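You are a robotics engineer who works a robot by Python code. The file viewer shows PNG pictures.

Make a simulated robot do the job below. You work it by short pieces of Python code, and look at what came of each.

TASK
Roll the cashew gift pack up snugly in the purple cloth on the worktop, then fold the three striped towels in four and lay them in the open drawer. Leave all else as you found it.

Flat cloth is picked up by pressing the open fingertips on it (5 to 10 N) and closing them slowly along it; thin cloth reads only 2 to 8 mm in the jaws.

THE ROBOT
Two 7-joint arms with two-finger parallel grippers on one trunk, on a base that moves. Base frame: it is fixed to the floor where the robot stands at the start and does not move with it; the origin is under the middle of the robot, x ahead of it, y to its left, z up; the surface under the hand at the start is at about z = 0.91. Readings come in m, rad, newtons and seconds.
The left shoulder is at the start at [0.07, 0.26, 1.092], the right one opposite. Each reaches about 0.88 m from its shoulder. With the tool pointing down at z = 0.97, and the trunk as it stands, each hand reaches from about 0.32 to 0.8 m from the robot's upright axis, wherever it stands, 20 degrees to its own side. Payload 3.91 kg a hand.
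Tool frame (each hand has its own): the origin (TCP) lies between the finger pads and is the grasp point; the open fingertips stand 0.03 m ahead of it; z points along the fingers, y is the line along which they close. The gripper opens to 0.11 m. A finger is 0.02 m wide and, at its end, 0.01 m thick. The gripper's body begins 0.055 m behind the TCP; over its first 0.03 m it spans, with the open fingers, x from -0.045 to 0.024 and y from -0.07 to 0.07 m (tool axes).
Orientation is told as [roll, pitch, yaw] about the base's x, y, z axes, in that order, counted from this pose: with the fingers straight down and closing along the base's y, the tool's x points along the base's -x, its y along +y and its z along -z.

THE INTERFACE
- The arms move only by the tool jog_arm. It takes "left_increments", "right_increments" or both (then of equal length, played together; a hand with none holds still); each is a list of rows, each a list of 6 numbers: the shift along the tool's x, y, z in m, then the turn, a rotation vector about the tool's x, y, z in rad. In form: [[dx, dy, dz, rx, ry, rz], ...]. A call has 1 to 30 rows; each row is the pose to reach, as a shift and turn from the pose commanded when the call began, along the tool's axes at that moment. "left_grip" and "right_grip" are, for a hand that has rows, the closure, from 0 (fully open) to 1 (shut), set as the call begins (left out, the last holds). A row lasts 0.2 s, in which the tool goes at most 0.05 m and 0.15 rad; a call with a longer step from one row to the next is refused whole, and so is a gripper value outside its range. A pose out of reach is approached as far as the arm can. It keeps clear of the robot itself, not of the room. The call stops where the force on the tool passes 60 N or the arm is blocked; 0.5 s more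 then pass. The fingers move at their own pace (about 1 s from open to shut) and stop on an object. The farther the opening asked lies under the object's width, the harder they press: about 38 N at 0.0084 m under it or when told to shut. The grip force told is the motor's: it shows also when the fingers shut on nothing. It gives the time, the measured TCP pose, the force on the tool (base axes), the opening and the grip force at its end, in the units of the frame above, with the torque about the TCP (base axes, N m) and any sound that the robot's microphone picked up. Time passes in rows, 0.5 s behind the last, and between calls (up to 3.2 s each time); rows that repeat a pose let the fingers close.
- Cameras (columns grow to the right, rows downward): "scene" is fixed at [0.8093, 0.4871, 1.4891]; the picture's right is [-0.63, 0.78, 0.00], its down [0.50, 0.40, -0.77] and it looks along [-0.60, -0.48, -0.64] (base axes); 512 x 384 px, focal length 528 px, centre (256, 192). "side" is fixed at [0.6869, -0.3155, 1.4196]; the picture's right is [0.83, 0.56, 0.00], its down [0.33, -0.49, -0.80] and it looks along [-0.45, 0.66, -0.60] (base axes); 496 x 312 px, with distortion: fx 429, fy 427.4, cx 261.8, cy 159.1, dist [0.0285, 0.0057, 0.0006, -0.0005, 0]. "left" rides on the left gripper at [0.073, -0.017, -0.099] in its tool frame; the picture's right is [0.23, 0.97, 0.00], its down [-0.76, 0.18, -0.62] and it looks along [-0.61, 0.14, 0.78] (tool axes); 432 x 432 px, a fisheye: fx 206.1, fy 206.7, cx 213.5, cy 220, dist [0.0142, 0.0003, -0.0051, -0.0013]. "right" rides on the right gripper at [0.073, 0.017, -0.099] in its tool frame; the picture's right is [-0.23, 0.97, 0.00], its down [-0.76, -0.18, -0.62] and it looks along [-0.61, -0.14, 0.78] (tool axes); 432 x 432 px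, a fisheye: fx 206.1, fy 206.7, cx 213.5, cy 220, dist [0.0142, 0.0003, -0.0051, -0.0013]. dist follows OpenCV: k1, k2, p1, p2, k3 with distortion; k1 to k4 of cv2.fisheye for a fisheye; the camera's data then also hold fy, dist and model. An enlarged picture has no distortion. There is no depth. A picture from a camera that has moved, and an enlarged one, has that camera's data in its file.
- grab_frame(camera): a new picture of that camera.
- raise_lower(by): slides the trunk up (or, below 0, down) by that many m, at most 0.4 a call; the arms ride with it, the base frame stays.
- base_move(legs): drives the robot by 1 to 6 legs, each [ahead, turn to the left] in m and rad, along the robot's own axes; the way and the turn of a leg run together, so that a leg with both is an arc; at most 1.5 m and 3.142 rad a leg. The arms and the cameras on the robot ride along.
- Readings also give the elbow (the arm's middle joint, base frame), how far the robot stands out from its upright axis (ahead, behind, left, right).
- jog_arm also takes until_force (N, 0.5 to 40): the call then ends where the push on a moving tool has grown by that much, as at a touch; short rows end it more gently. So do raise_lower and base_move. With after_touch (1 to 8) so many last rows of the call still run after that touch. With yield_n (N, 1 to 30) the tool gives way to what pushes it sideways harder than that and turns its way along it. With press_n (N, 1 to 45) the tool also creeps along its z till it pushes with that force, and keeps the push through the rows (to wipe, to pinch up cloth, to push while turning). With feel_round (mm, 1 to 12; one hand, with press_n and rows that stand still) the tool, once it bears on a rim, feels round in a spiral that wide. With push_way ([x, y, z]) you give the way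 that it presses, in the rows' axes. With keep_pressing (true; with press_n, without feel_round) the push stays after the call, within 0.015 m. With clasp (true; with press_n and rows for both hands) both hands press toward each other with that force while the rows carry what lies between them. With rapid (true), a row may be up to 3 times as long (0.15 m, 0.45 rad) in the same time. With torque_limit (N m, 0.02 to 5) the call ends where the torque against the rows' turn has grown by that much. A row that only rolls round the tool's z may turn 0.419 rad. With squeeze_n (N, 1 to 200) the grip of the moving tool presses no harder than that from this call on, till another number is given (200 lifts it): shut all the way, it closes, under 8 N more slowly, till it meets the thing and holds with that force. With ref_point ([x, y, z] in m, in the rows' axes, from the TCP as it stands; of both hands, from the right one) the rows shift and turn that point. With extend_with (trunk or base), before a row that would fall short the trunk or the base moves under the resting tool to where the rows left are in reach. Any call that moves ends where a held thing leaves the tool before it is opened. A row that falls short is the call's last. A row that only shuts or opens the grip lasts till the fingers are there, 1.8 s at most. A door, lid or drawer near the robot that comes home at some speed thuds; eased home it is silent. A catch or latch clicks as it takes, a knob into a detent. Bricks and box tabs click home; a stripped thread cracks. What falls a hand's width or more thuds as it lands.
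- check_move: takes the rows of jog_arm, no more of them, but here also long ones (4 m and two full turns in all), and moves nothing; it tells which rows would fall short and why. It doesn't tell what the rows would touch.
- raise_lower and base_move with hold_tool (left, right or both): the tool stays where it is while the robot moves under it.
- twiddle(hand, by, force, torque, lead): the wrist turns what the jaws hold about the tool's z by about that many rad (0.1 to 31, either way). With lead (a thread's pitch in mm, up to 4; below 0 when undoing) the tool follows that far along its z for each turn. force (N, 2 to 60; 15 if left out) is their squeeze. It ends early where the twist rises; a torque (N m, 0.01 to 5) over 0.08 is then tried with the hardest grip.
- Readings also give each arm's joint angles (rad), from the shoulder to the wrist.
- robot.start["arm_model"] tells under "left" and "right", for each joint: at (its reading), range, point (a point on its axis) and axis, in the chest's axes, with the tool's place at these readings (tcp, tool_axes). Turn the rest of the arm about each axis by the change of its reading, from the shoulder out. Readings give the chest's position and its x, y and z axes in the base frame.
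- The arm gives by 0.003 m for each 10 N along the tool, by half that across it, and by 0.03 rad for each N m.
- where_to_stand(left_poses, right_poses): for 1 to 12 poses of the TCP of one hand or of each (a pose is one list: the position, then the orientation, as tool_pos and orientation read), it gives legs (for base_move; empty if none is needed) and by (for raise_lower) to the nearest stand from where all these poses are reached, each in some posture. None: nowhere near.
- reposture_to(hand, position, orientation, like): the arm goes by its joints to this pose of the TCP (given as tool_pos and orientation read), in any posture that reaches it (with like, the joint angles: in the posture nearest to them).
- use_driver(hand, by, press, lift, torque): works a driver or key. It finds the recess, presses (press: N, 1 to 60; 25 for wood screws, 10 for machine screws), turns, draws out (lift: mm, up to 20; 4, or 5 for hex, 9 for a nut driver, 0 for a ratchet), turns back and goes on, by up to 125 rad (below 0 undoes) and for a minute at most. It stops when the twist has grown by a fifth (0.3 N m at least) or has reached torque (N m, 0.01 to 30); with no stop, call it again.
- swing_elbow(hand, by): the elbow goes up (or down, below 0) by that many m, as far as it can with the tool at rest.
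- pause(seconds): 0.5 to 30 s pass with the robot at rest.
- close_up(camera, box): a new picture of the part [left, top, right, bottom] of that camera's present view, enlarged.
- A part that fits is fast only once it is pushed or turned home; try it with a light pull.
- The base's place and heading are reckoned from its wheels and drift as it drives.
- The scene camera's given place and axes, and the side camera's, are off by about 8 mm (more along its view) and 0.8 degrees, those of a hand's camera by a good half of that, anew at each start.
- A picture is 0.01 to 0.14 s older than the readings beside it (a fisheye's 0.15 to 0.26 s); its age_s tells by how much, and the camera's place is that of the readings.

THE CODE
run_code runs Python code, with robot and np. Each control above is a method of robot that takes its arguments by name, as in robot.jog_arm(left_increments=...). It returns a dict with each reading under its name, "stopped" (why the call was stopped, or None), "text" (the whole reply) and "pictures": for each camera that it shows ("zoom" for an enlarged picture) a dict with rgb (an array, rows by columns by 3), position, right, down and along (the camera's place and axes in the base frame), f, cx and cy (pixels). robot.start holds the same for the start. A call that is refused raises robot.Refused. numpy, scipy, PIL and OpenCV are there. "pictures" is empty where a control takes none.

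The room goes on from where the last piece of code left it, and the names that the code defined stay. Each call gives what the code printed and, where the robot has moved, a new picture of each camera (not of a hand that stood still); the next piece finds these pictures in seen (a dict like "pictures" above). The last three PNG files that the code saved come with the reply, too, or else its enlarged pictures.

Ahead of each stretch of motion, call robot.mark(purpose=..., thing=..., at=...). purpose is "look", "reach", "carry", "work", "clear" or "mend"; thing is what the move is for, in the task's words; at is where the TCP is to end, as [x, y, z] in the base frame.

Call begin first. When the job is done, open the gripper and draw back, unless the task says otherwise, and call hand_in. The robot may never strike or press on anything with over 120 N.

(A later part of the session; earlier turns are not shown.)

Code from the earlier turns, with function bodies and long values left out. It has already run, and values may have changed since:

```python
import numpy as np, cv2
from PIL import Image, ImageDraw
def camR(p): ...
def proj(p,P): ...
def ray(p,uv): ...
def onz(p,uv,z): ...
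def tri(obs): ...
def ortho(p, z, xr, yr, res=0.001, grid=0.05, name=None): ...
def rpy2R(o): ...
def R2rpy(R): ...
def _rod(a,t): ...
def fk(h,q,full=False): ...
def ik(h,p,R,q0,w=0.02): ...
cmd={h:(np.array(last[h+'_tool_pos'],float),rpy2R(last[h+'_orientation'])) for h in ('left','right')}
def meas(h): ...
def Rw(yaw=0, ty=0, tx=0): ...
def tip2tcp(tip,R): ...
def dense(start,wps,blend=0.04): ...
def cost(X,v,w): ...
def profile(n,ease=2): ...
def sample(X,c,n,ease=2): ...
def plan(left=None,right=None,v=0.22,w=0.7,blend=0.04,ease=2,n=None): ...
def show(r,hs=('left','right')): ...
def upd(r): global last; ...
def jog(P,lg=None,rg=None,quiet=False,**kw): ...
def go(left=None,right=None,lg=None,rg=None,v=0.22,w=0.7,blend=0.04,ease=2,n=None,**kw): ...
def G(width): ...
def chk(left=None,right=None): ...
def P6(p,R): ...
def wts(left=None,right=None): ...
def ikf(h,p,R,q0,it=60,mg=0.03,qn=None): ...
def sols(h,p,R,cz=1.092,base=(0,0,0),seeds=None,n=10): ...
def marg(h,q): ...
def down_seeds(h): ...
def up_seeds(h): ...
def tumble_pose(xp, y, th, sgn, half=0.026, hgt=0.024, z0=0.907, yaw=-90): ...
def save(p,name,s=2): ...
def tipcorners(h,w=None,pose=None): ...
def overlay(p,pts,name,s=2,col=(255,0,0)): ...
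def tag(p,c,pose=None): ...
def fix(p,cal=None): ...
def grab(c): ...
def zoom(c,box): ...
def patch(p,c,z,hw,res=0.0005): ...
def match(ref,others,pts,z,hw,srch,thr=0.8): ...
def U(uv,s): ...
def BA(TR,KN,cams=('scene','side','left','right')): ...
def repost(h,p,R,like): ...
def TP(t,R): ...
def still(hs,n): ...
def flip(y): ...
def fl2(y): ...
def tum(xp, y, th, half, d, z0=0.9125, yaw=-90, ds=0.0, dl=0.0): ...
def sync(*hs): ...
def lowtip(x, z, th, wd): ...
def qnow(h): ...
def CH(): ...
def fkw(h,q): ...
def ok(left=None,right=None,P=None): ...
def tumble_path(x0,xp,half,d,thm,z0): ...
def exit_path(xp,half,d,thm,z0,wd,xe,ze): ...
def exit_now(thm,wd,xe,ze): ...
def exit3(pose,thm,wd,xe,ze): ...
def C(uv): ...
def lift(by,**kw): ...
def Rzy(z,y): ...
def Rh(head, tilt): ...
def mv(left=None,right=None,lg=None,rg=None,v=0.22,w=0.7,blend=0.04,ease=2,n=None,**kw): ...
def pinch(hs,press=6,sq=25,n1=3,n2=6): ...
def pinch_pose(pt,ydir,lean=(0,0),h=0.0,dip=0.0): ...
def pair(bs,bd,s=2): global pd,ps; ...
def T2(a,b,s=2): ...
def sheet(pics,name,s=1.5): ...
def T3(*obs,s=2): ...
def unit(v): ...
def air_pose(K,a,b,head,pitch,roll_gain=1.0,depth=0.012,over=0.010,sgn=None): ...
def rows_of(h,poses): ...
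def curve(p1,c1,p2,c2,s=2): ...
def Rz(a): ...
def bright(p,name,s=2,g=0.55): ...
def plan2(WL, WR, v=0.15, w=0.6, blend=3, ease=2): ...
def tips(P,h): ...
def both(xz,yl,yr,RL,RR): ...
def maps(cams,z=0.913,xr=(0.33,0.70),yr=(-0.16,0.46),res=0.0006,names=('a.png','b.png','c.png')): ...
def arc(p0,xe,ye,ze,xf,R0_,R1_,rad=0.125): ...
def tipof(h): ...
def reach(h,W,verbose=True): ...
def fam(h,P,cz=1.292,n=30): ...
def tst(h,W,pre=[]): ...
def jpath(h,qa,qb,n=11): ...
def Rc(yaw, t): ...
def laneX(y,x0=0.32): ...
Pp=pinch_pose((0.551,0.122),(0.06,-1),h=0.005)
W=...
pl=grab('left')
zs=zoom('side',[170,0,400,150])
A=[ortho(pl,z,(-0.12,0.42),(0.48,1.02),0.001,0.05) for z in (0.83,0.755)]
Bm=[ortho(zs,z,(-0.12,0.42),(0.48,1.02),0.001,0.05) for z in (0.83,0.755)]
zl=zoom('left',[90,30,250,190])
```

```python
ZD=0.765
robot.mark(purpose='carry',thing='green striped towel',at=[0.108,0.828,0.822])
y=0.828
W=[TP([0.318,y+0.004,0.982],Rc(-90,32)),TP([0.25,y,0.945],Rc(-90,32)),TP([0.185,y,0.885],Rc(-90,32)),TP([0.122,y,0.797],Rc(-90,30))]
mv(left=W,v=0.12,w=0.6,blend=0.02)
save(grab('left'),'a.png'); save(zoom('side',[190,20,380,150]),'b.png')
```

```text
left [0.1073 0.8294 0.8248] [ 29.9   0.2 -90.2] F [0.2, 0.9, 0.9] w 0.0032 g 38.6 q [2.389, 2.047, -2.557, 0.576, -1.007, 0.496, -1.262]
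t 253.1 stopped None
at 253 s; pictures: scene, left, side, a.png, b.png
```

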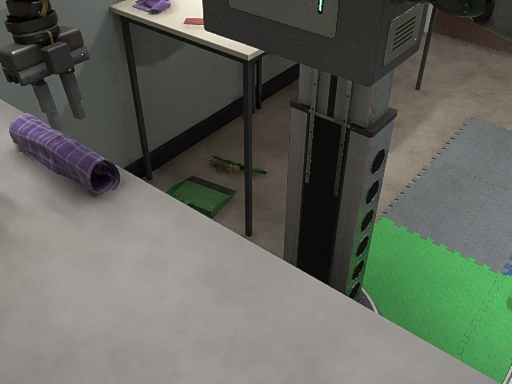

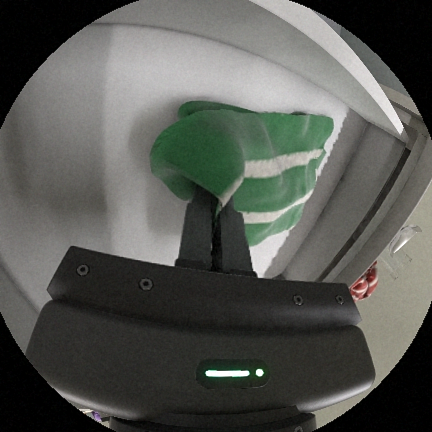

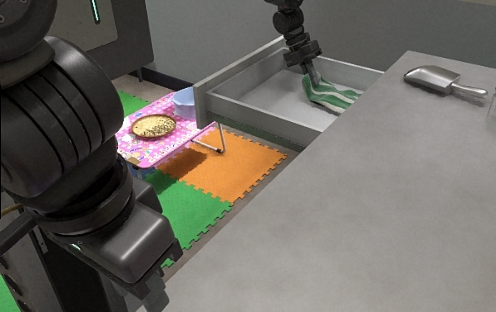

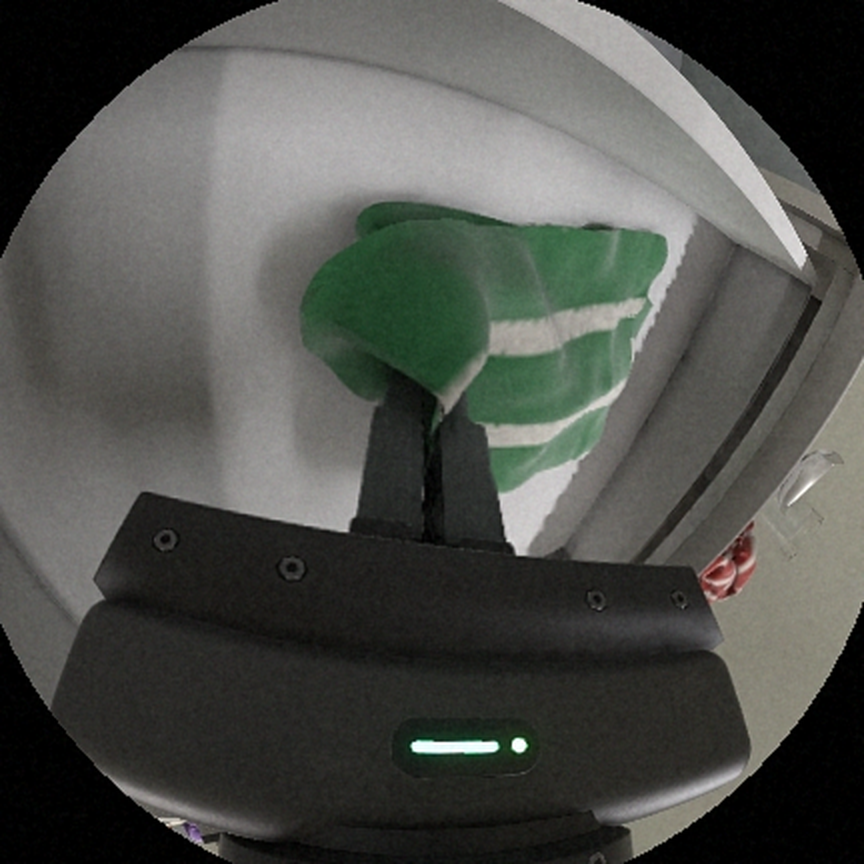

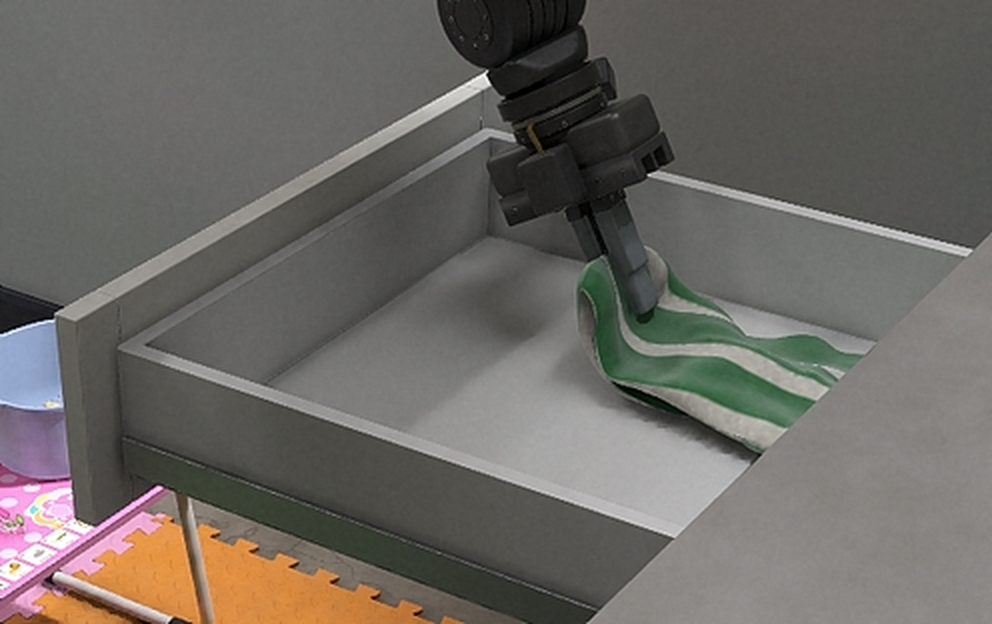

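```python
robot.mark(purpose='clear',thing='green striped towel',at=[0.14,0.78,0.98])
W1=[TP([0.112,y,0.797],Rc(-90,30))]
W2=[TP([0.075,y,0.822],Rc(-90,22)),TP([0.07,y-0.005,0.87],Rc(-90,15)),TP([0.14,0.78,0.95],Rc(-90,15))]
print(tst('left',W1+W2))
P=plan(left=W1,v=0.02,ease=0,n=3); c0=cmd['left']; cmd['left']=W1[-1]; P2=plan(left=W2,v=0.12,blend=0.02); cmd['left']=c0
P={'left':P['left']+P2['left']}
if ok(P=P): jog(P,lg=G(0.04))
save(grab('left'),'a.png'); save(zoom('side',[190,20,380,150]),'b.png')
```

```text
OK
left [0.1334 0.7818 0.9799] [ 14.6   0.1 -90.1] F [0.0, 0.4, 0.6] w 0.0403 g 0.1 q [1.611, 2.079, -1.787, 1.41, -1.185, 0.166, -0.648]
t 257.0 stopped None
at 257 s; pictures: scene, left, side, a.png, b.png
```

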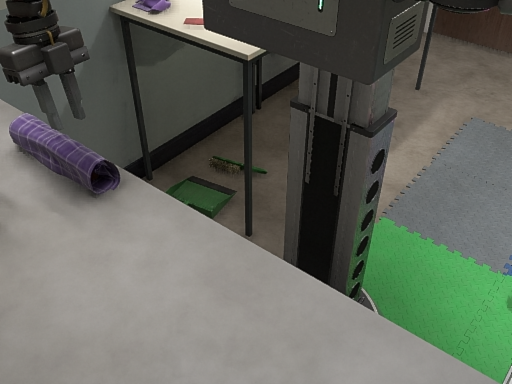

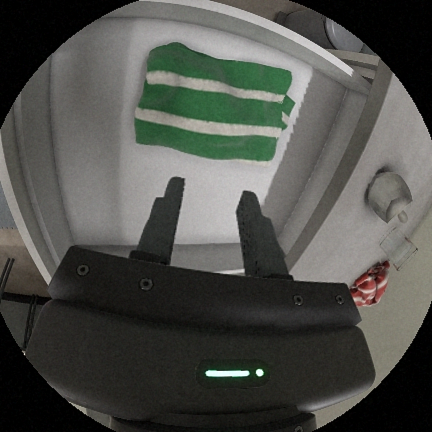

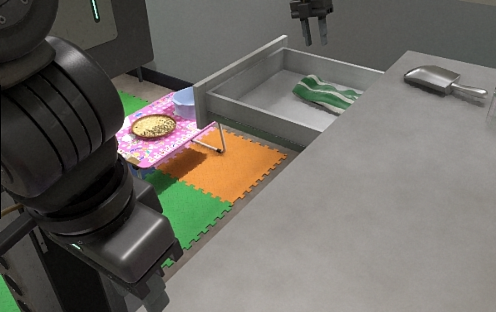

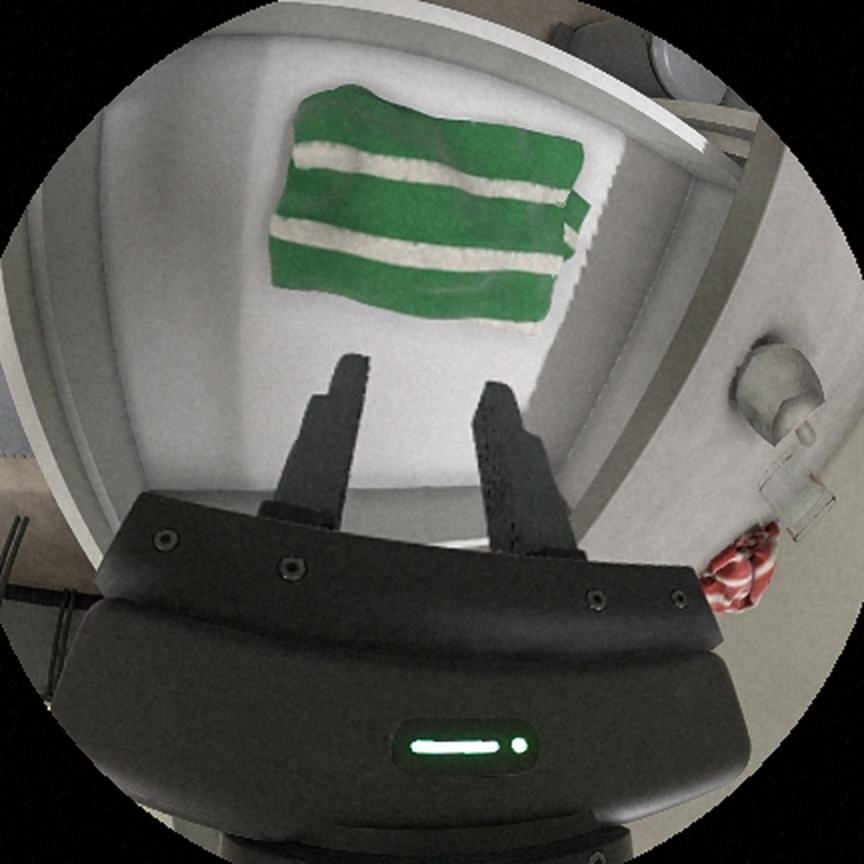

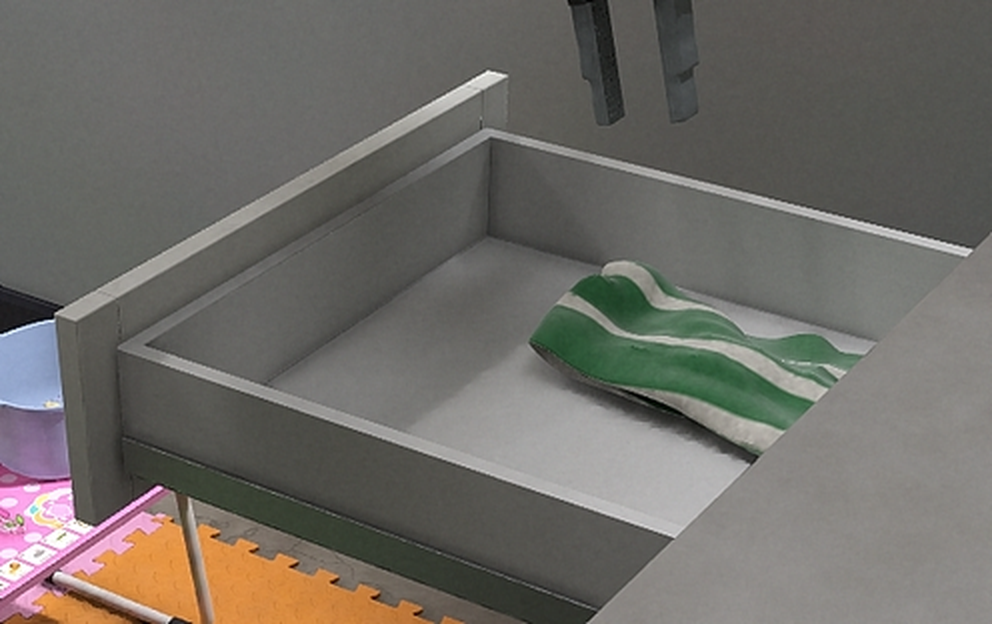

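```python
zl=zoom('left',[120,20,310,190]); save(zl,'a.png')
ortho(zl,0.78,(0.02,0.38),(0.68,0.96),0.0005,0.05,name='b.png')
save(zoom('side',[285,62,368,122]),'c.png')
```

```text
at 257 s; pictures: a.png, b.png, c.png
```

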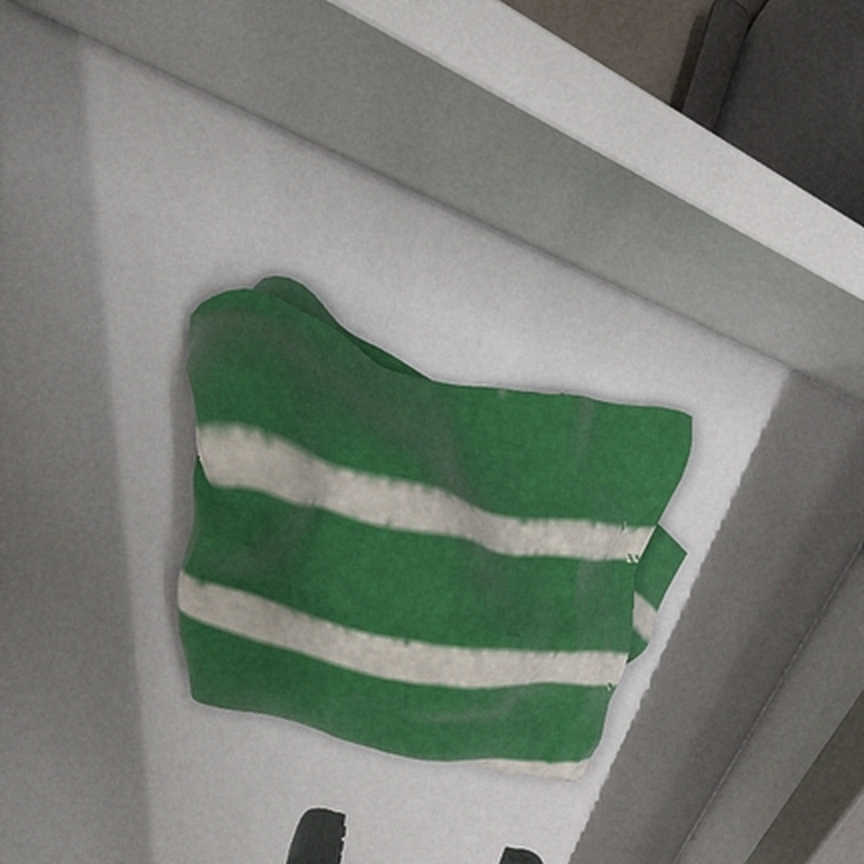

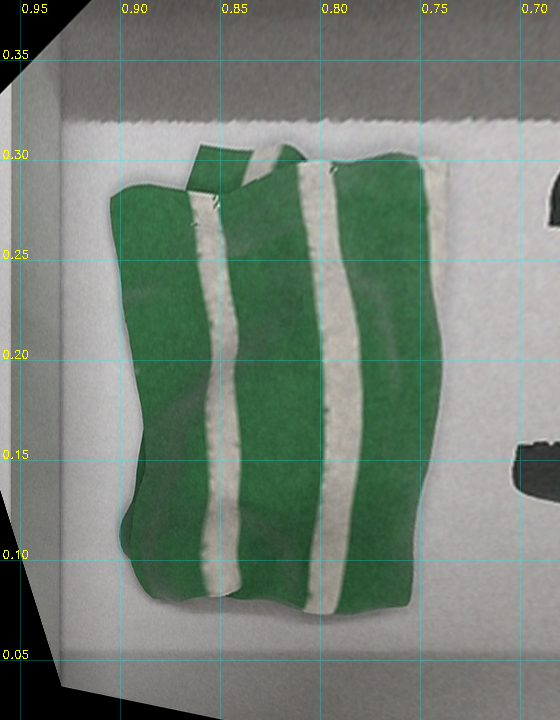

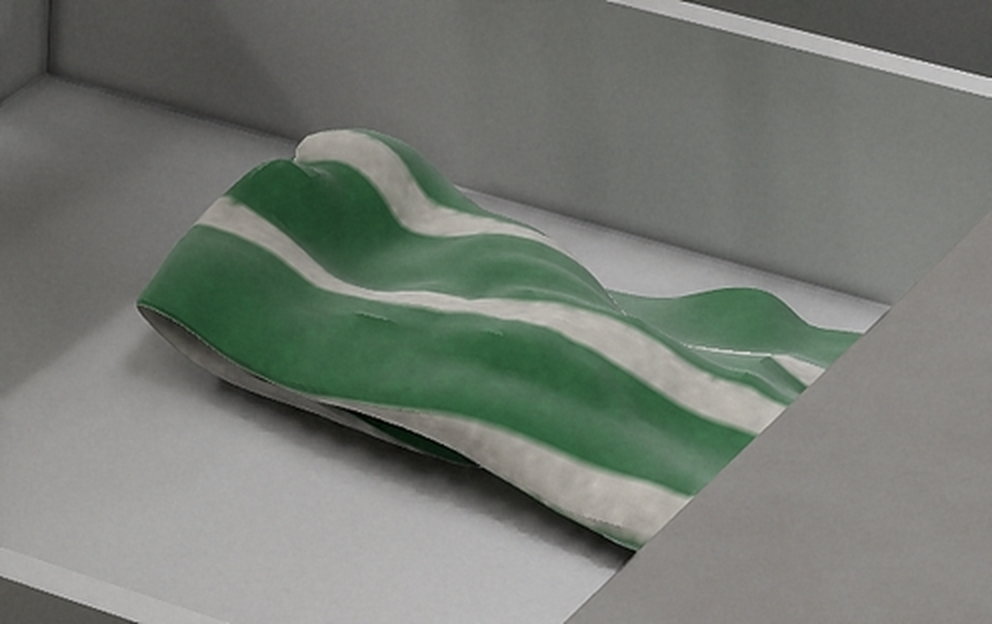

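```python
zs=zoom('side',[285,62,368,122])
# far edge of near stripe, and near edge of near stripe
c1=[(182,575),(260,600),(340,625),(420,642),(500,650),(560,652),(625,653)]
c2=[(228,195),(270,228),(310,262),(350,288),(420,295),(500,298),(560,305),(620,325),(700,365),(785,405)]
X=curve(zl,c1,zs,c2)
c1=[(205,483),(270,490),(340,515),(420,530),(500,553),(560,558),(630,562)]
c2=[(300,162),(340,162),(380,190),(410,228),(470,238),(540,240),(590,280),(620,315),(690,355),(760,365),(810,390)]
X=curve(zl,c1,zs,c2)
for uv in [(220,380),(350,425),(480,466),(560,515),(635,550)]: print(uv,onz(zs,U(uv,2),0.768))
```

```text
(182, 575) [228. 195.] [0.0767 0.8112 0.8045] 0.0001
(260, 600) [300. 253.] [0.1058 0.8061 0.7951] 0.0
(340, 625) [391. 292.] [0.1401 0.802  0.7937] 0.0001
(420, 642) [499. 298.] [0.1753 0.8029 0.8018] 0.0002
(500, 650) [619. 325.] [0.2137 0.8059 0.8033] 0.0001
(560, 652) [729. 379.] [0.2493 0.8085 0.7952] 0.0001
(625, 653) [785. 405.] [0.275  0.8103 0.7975] 0.0088
(205, 483) [300. 162.] [0.0854 0.8412 0.8064] 0.0002
(270, 490) [368. 181.] [0.1077 0.844  0.805 ] 0.0002
(340, 515) [435. 232.] [0.1344 0.8411 0.7964] 0.0003
(420, 530) [533. 240.] [0.166  0.8433 0.802 ] 0.0001
(500, 553) [650. 332.] [0.2093 0.8413 0.7843] 0.0
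(560, 558) [747. 363.] [0.2403 0.8449 0.7818] 0.0002
(630, 562) [810. 390.] [0.2678 0.8465 0.7841] 0.008
(220, 380) [0.103  0.7655 0.768 ]
(350, 425) [0.1494 0.7636 0.768 ]
(480, 466) [0.1932 0.764  0.768 ]
(560, 515) [0.2259 0.7516 0.768 ]
(635, 550) [0.2527 0.746  0.768 ]
at 257 s; pictures: 537_zoom.png
```

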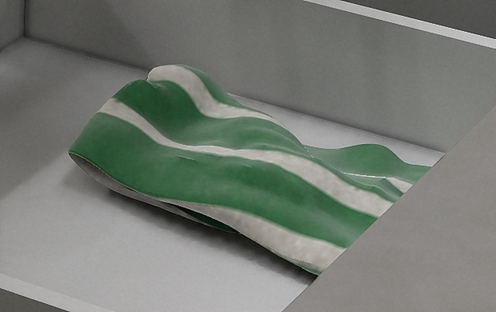

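```python
za=zoom('scene',[20,130,320,384]); zb=zoom('side',[230,110,470,312])
print('left outer far corner'); T3((za,(418,692)),(zb,(708,388)))
print('right outer far corner'); T3((za,(300,632)),(zb,(688,474)))
print('tips'); T3((za,(458,236)),(zb,(563,78)))
print('left near'); 
for uv in [(340,432),(380,438),(335,335),(350,300)]: T3((za,(676,495)),(zb,uv))
save(zoom('left',[215,50,310,175]),'a.png'); save(zoom('side',[320,80,366,118]),'b.png')
```

```text
left outer far corner
[0.6261 0.1744 0.9706] [0.0019 0.0019]
right outer far corner
[0.6362 0.1186 0.9711] [0.001 0.001]
tips
[0.5447 0.1396 1.1273] [0.0005 0.0005]
left near
[0.4505 0.1363 0.8759] [0.0126 0.0126]
[0.4651 0.1419 0.8849] [0.0208 0.0208]
[0.4498 0.1543 0.9133] [0.0073 0.0073]
[0.4557 0.1634 0.9311] [0.0112 0.0112]
at 257 s; pictures: a.png, b.png
```

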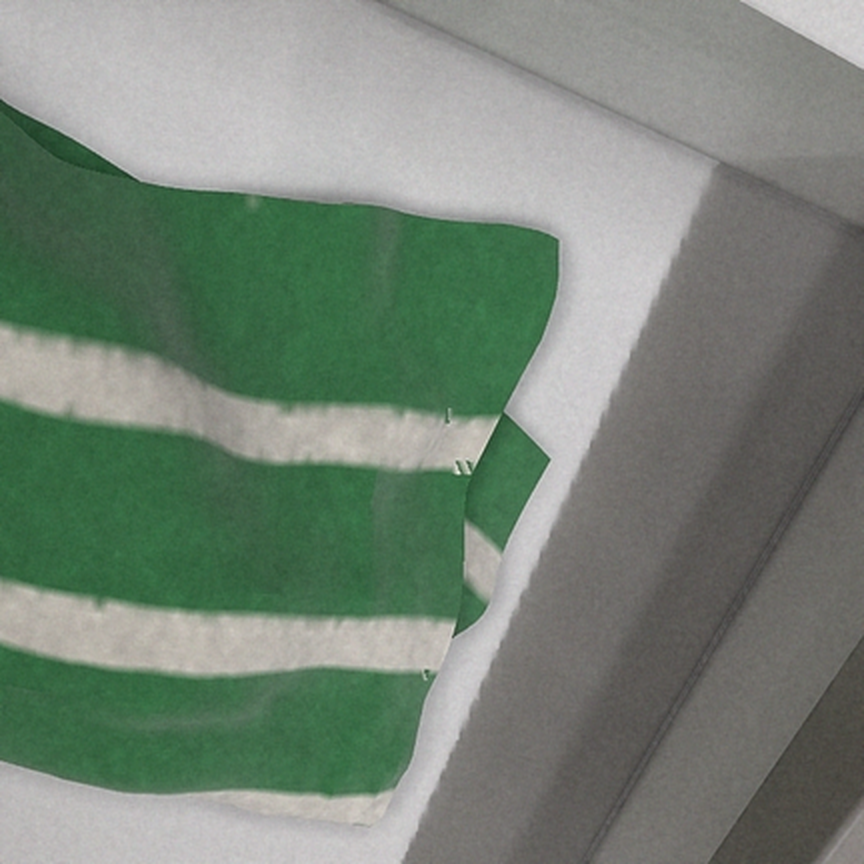

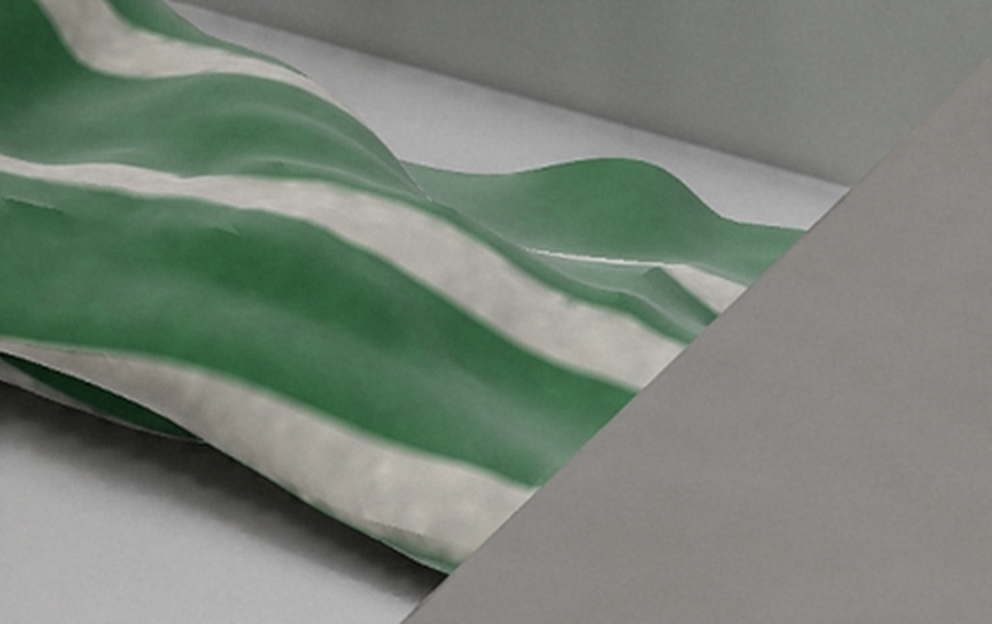

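```python
robot.mark(purpose='mend',thing='green striped towel',at=[0.095,0.826,0.809])
R5=Rc(-90,6)
mv(left=[TP([0.10,0.822,0.86],Rc(-90,8)),TP([0.097,0.826,0.780],R5)],lg=G(0.076),v=0.13,blend=0.03)
save(grab('left'),'a.png'); save(zoom('side',[275,52,368,122]),'b.png')
```

```text
left [0.0942 0.8281 0.8114] [  5.7  -0.1 -90. ] F [0.4, 0.1, 0.5] w 0.0763 g 0.0 q [2.644, 1.997, -2.571, 0.482, -1.23, -0.098, -1.344]
t 259.8 stopped None
at 260 s; pictures: scene, left, side, a.png, b.png
```

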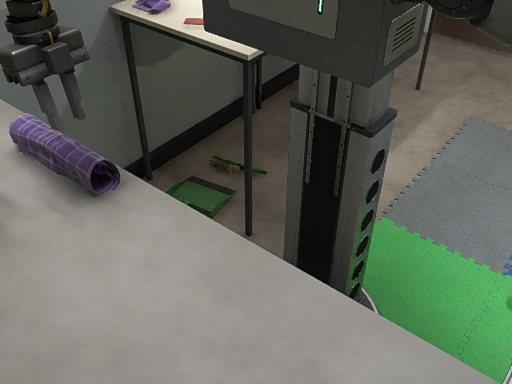

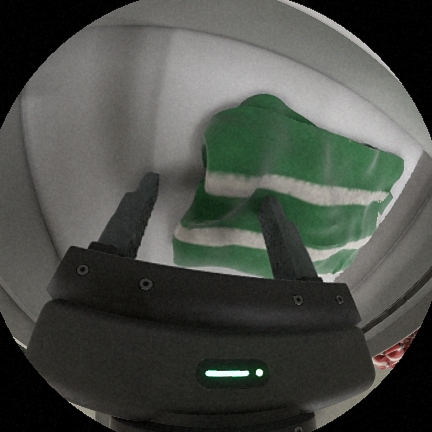

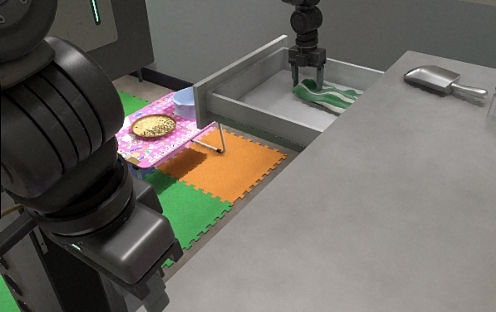

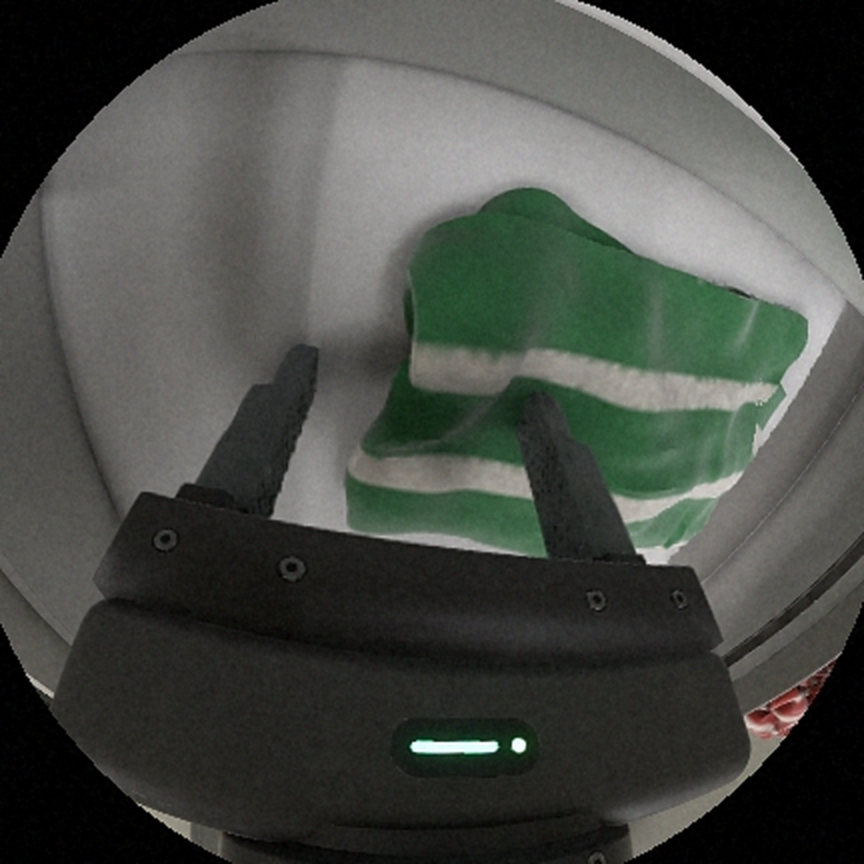

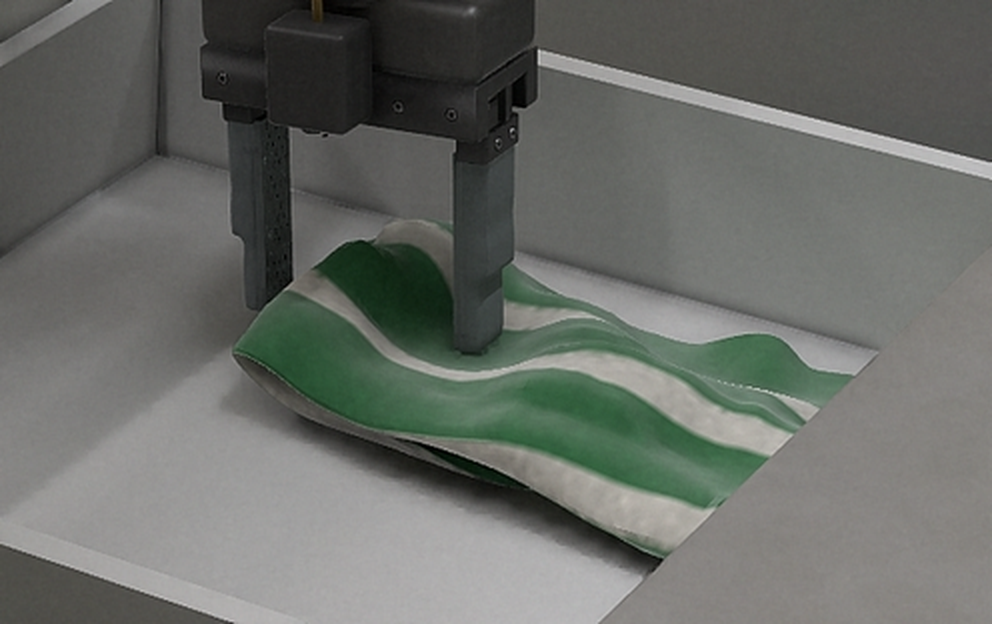

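```python
robot.mark(purpose='mend',thing='green striped towel',at=[0.127,0.826,0.809])
P={'left':[TP([x,0.826,z],R5) for x,z in ((0.106,0.778),(0.117,0.778),(0.127,0.779),(0.130,0.779),(0.130,0.779))]}
if ok(P=P): jog(P,lg=1)
save(grab('left'),'a.png'); save(zoom('side',[275,52,368,122]),'b.png')
```

```text
left [0.127  0.8282 0.8111] [  5.7  -0.1 -90.1] F [-0.4, 0.1, 1.7] w 0.0053 g 24.1 q [2.834, 1.995, -2.574, 0.393, -1.253, -0.255, -1.421]
t 261.5 stopped None
at 262 s; pictures: scene, left, side, a.png, b.png
```

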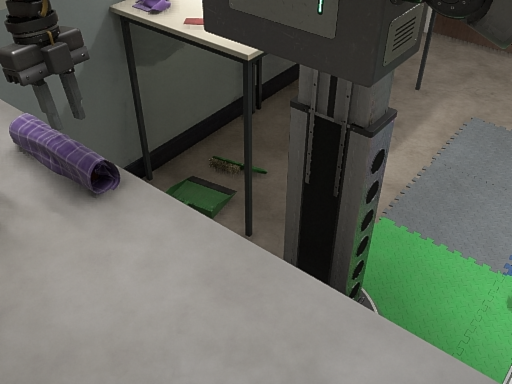

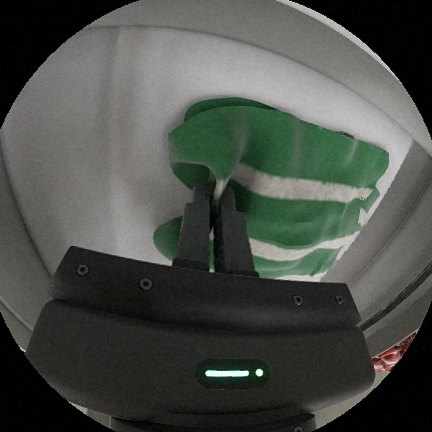

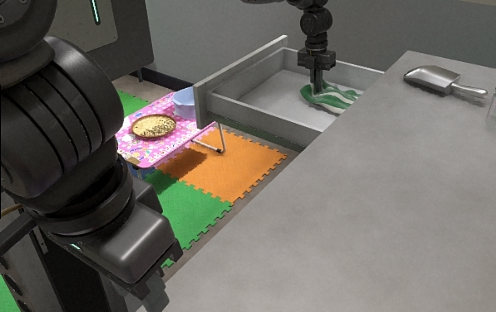

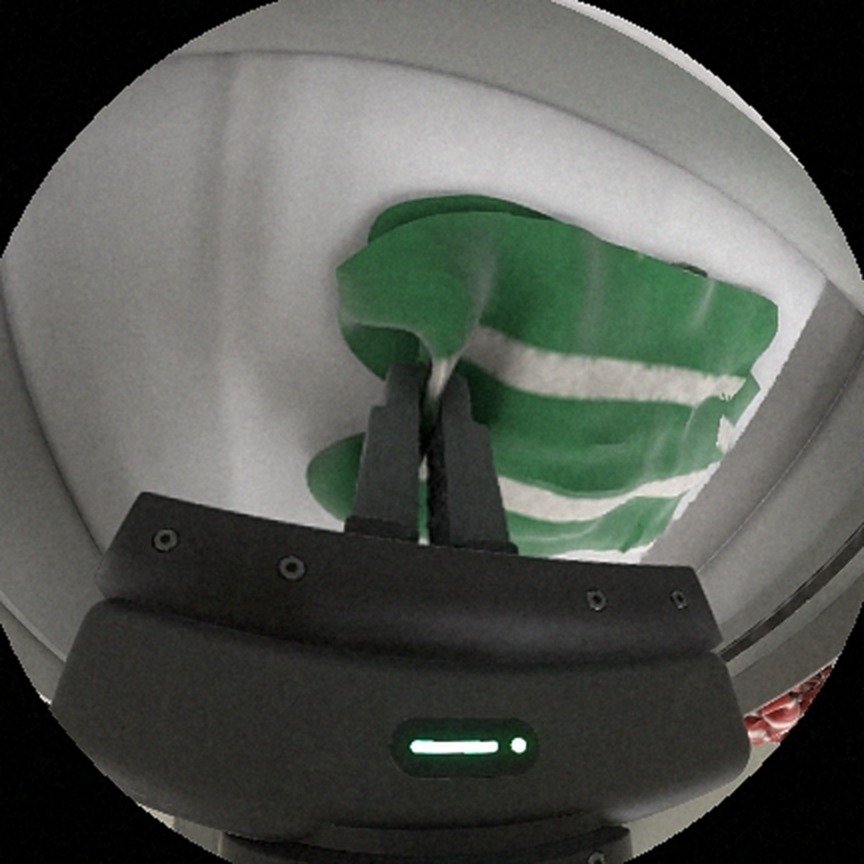

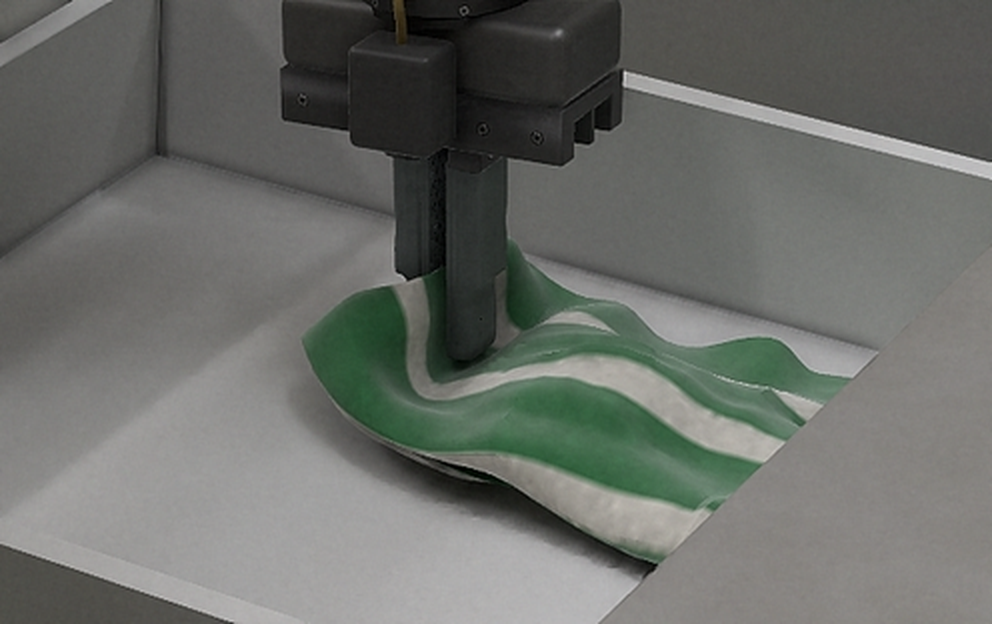

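```python
robot.mark(purpose='mend',thing='green striped towel',at=[0.295,0.828,1.025])
mv(left=[TP([0.145,y,0.82],Rc(-90,10)),TP([0.22,y,0.91],Rc(-90,22)),TP([0.305,y,1.0],Rc(-90,30))],v=0.13,blend=0.03)
save(grab('left'),'a.png'); zs=zoom('side',[300,0,420,110]); save(zs,'b.png')
```

```text
left [0.2923 0.8291 1.0264] [ 29.5   0.2 -90. ] F [-0.2, 0.3, -0.1] w 0.0037 g 37.8 q [2.079, 1.806, -1.925, 1.026, -1.255, 0.183, -0.752]
t 264.5 stopped None
at 265 s; pictures: scene, left, side, a.png, b.png
```

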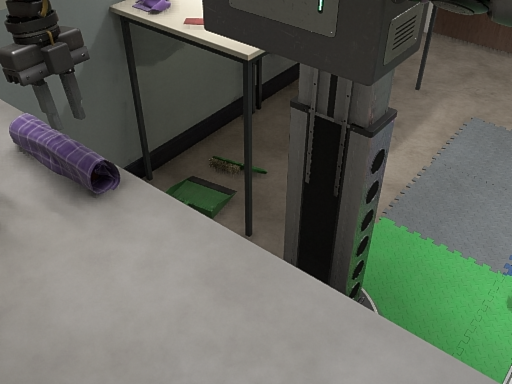

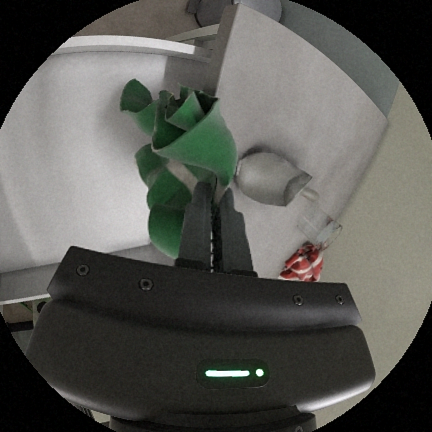

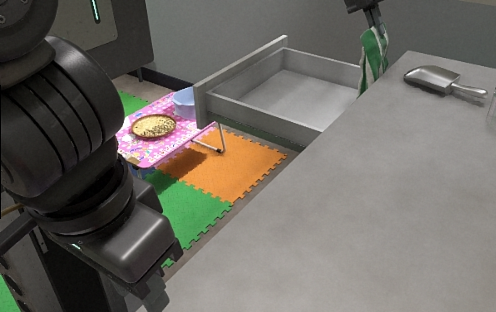

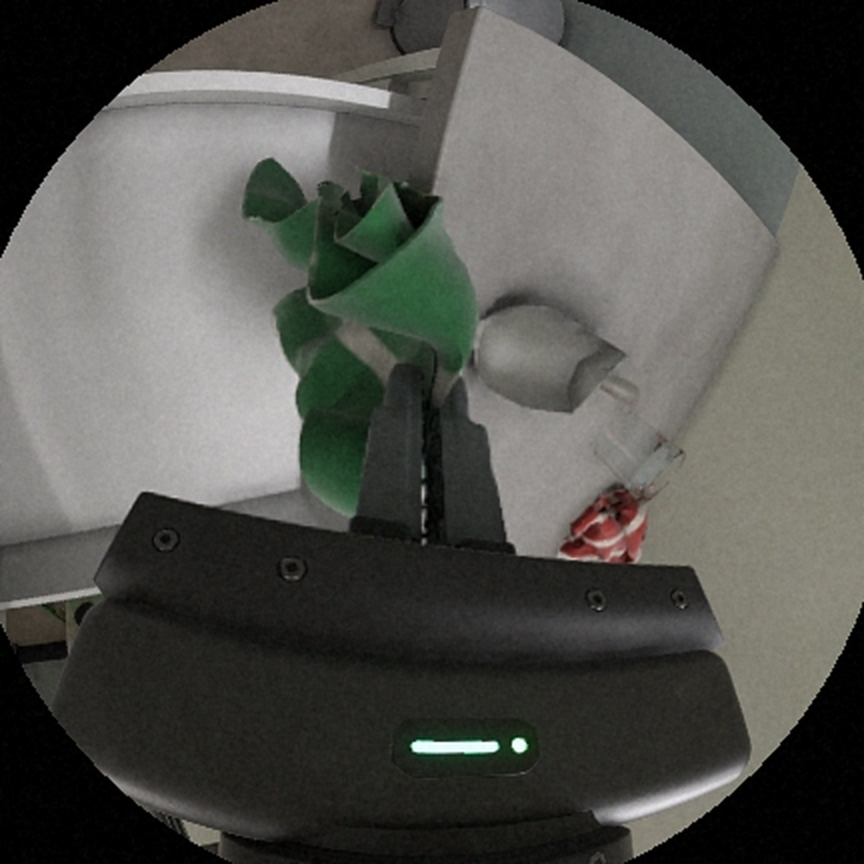

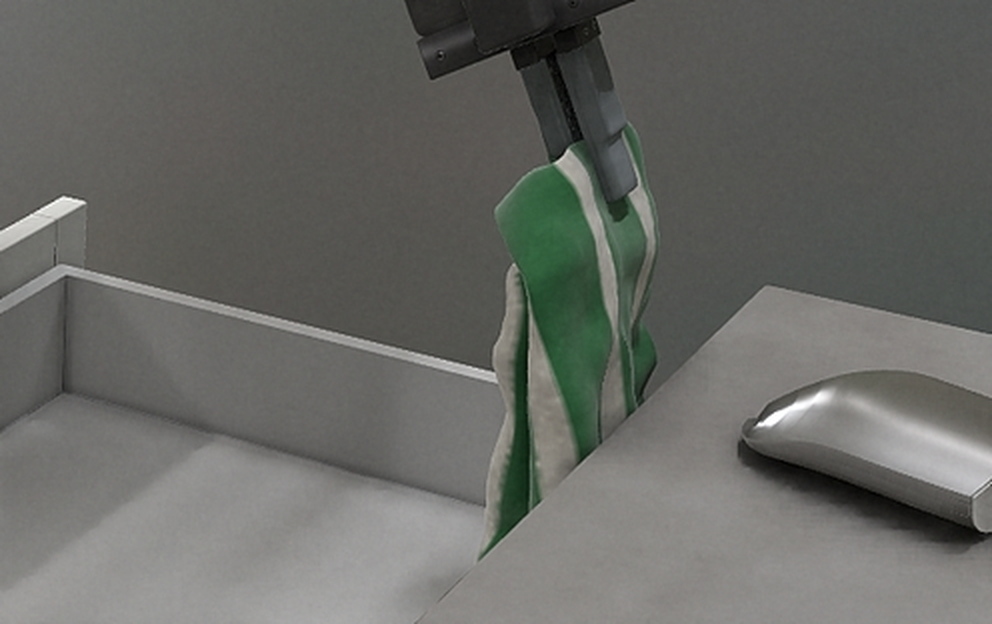

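```python
zl=zoom('left',[100,60,240,200]); save(zl,'a.png')
zs=zoom('side',[345,30,400,105]); save(zs,'b.png')
print(zl['position'])
```

```text
[0.2311 0.9061 1.1002]
at 267 s; pictures: a.png, b.png
```

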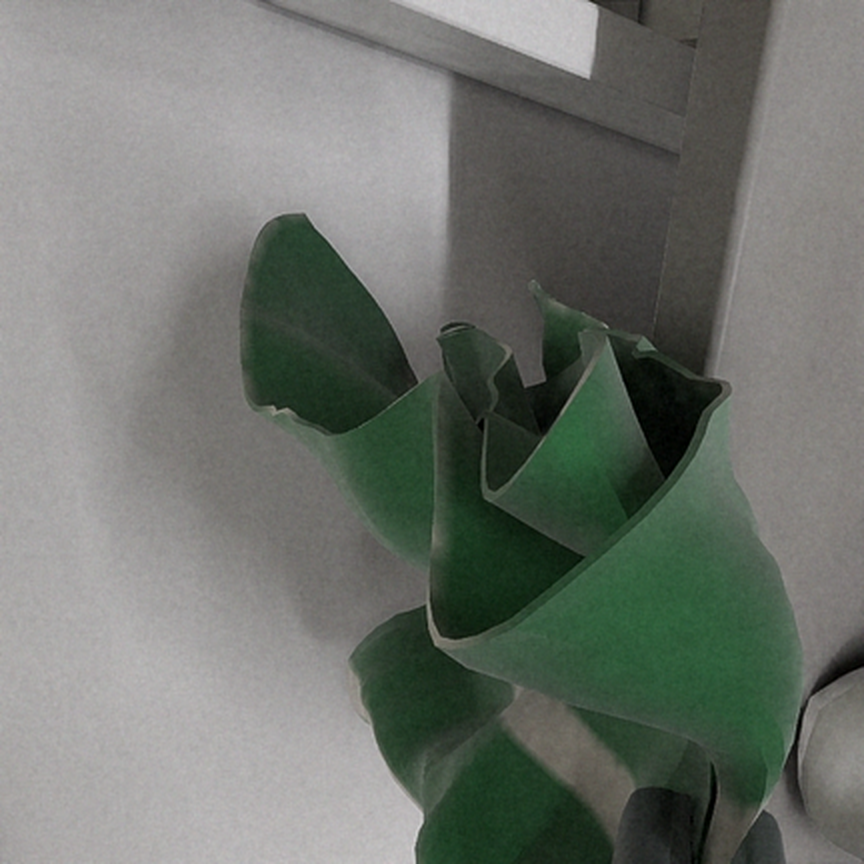

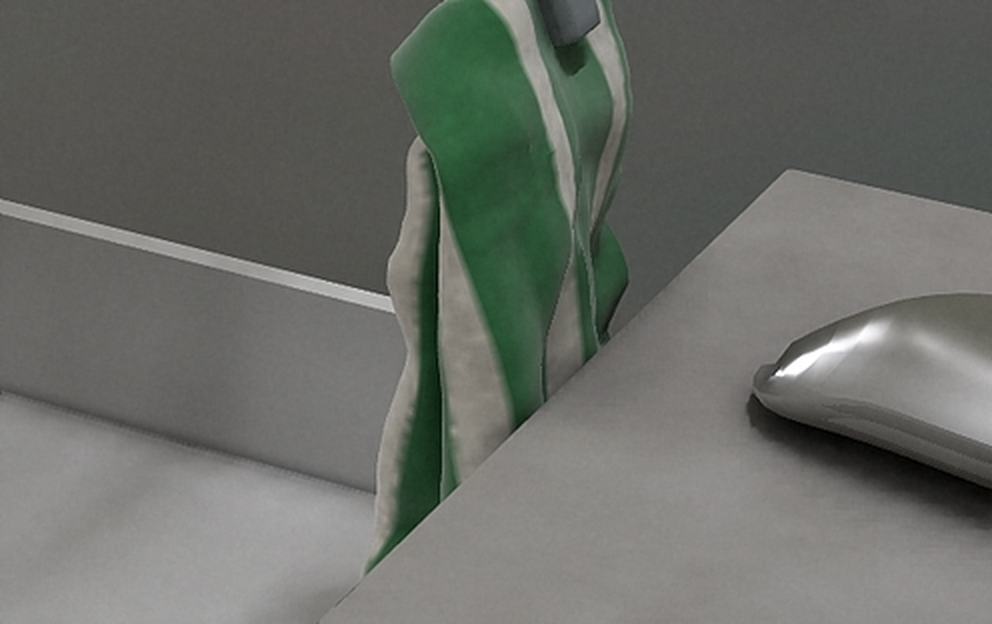

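```python
y=0.848
robot.mark(purpose='mend',thing='green striped towel',at=[0.08,y,0.825])
R30=Rc(-90,30)
pts=[(0.312,0.836,0.994,30),(0.315,0.845,0.987,30),(0.315,y,0.984,30),(0.315,y,0.984,30),
     (0.268,y,0.971,31),(0.221,y,0.958,32),(0.176,y,0.943,33),(0.150,y,0.925,33),(0.138,y,0.903,32),(0.127,y,0.880,31),(0.116,y,0.857,30),(0.105,y,0.834,28),(0.096,y,0.813,27),(0.090,y,0.800,26),(0.088,y,0.796,26)]
P={'left':[TP(p[:3],Rc(-90,p[3])) for p in pts]}
rel=[TP([0.05,y-0.003,0.825],Rc(-90,15)),TP([0.05,y-0.008,0.87],Rc(-90,12))]
print(tst('left',P['left']+rel))
if ok(P=P): jog(P)
save(grab('left'),'a.png'); save(zoom('side',[270,45,368,122]),'b.png')
```

```text
OK
left [0.0744 0.8499 0.825 ] [ 25.6  -0.1 -90.1] F [-0.1, 0.1, 1.0] w 0.0037 g 37.6 q [-0.553, 1.176, -1.103, 0.278, 0.89, 0.829, 0.531]
t 274.4 stopped None
at 274 s; pictures: scene, left, side, a.png, b.png
```

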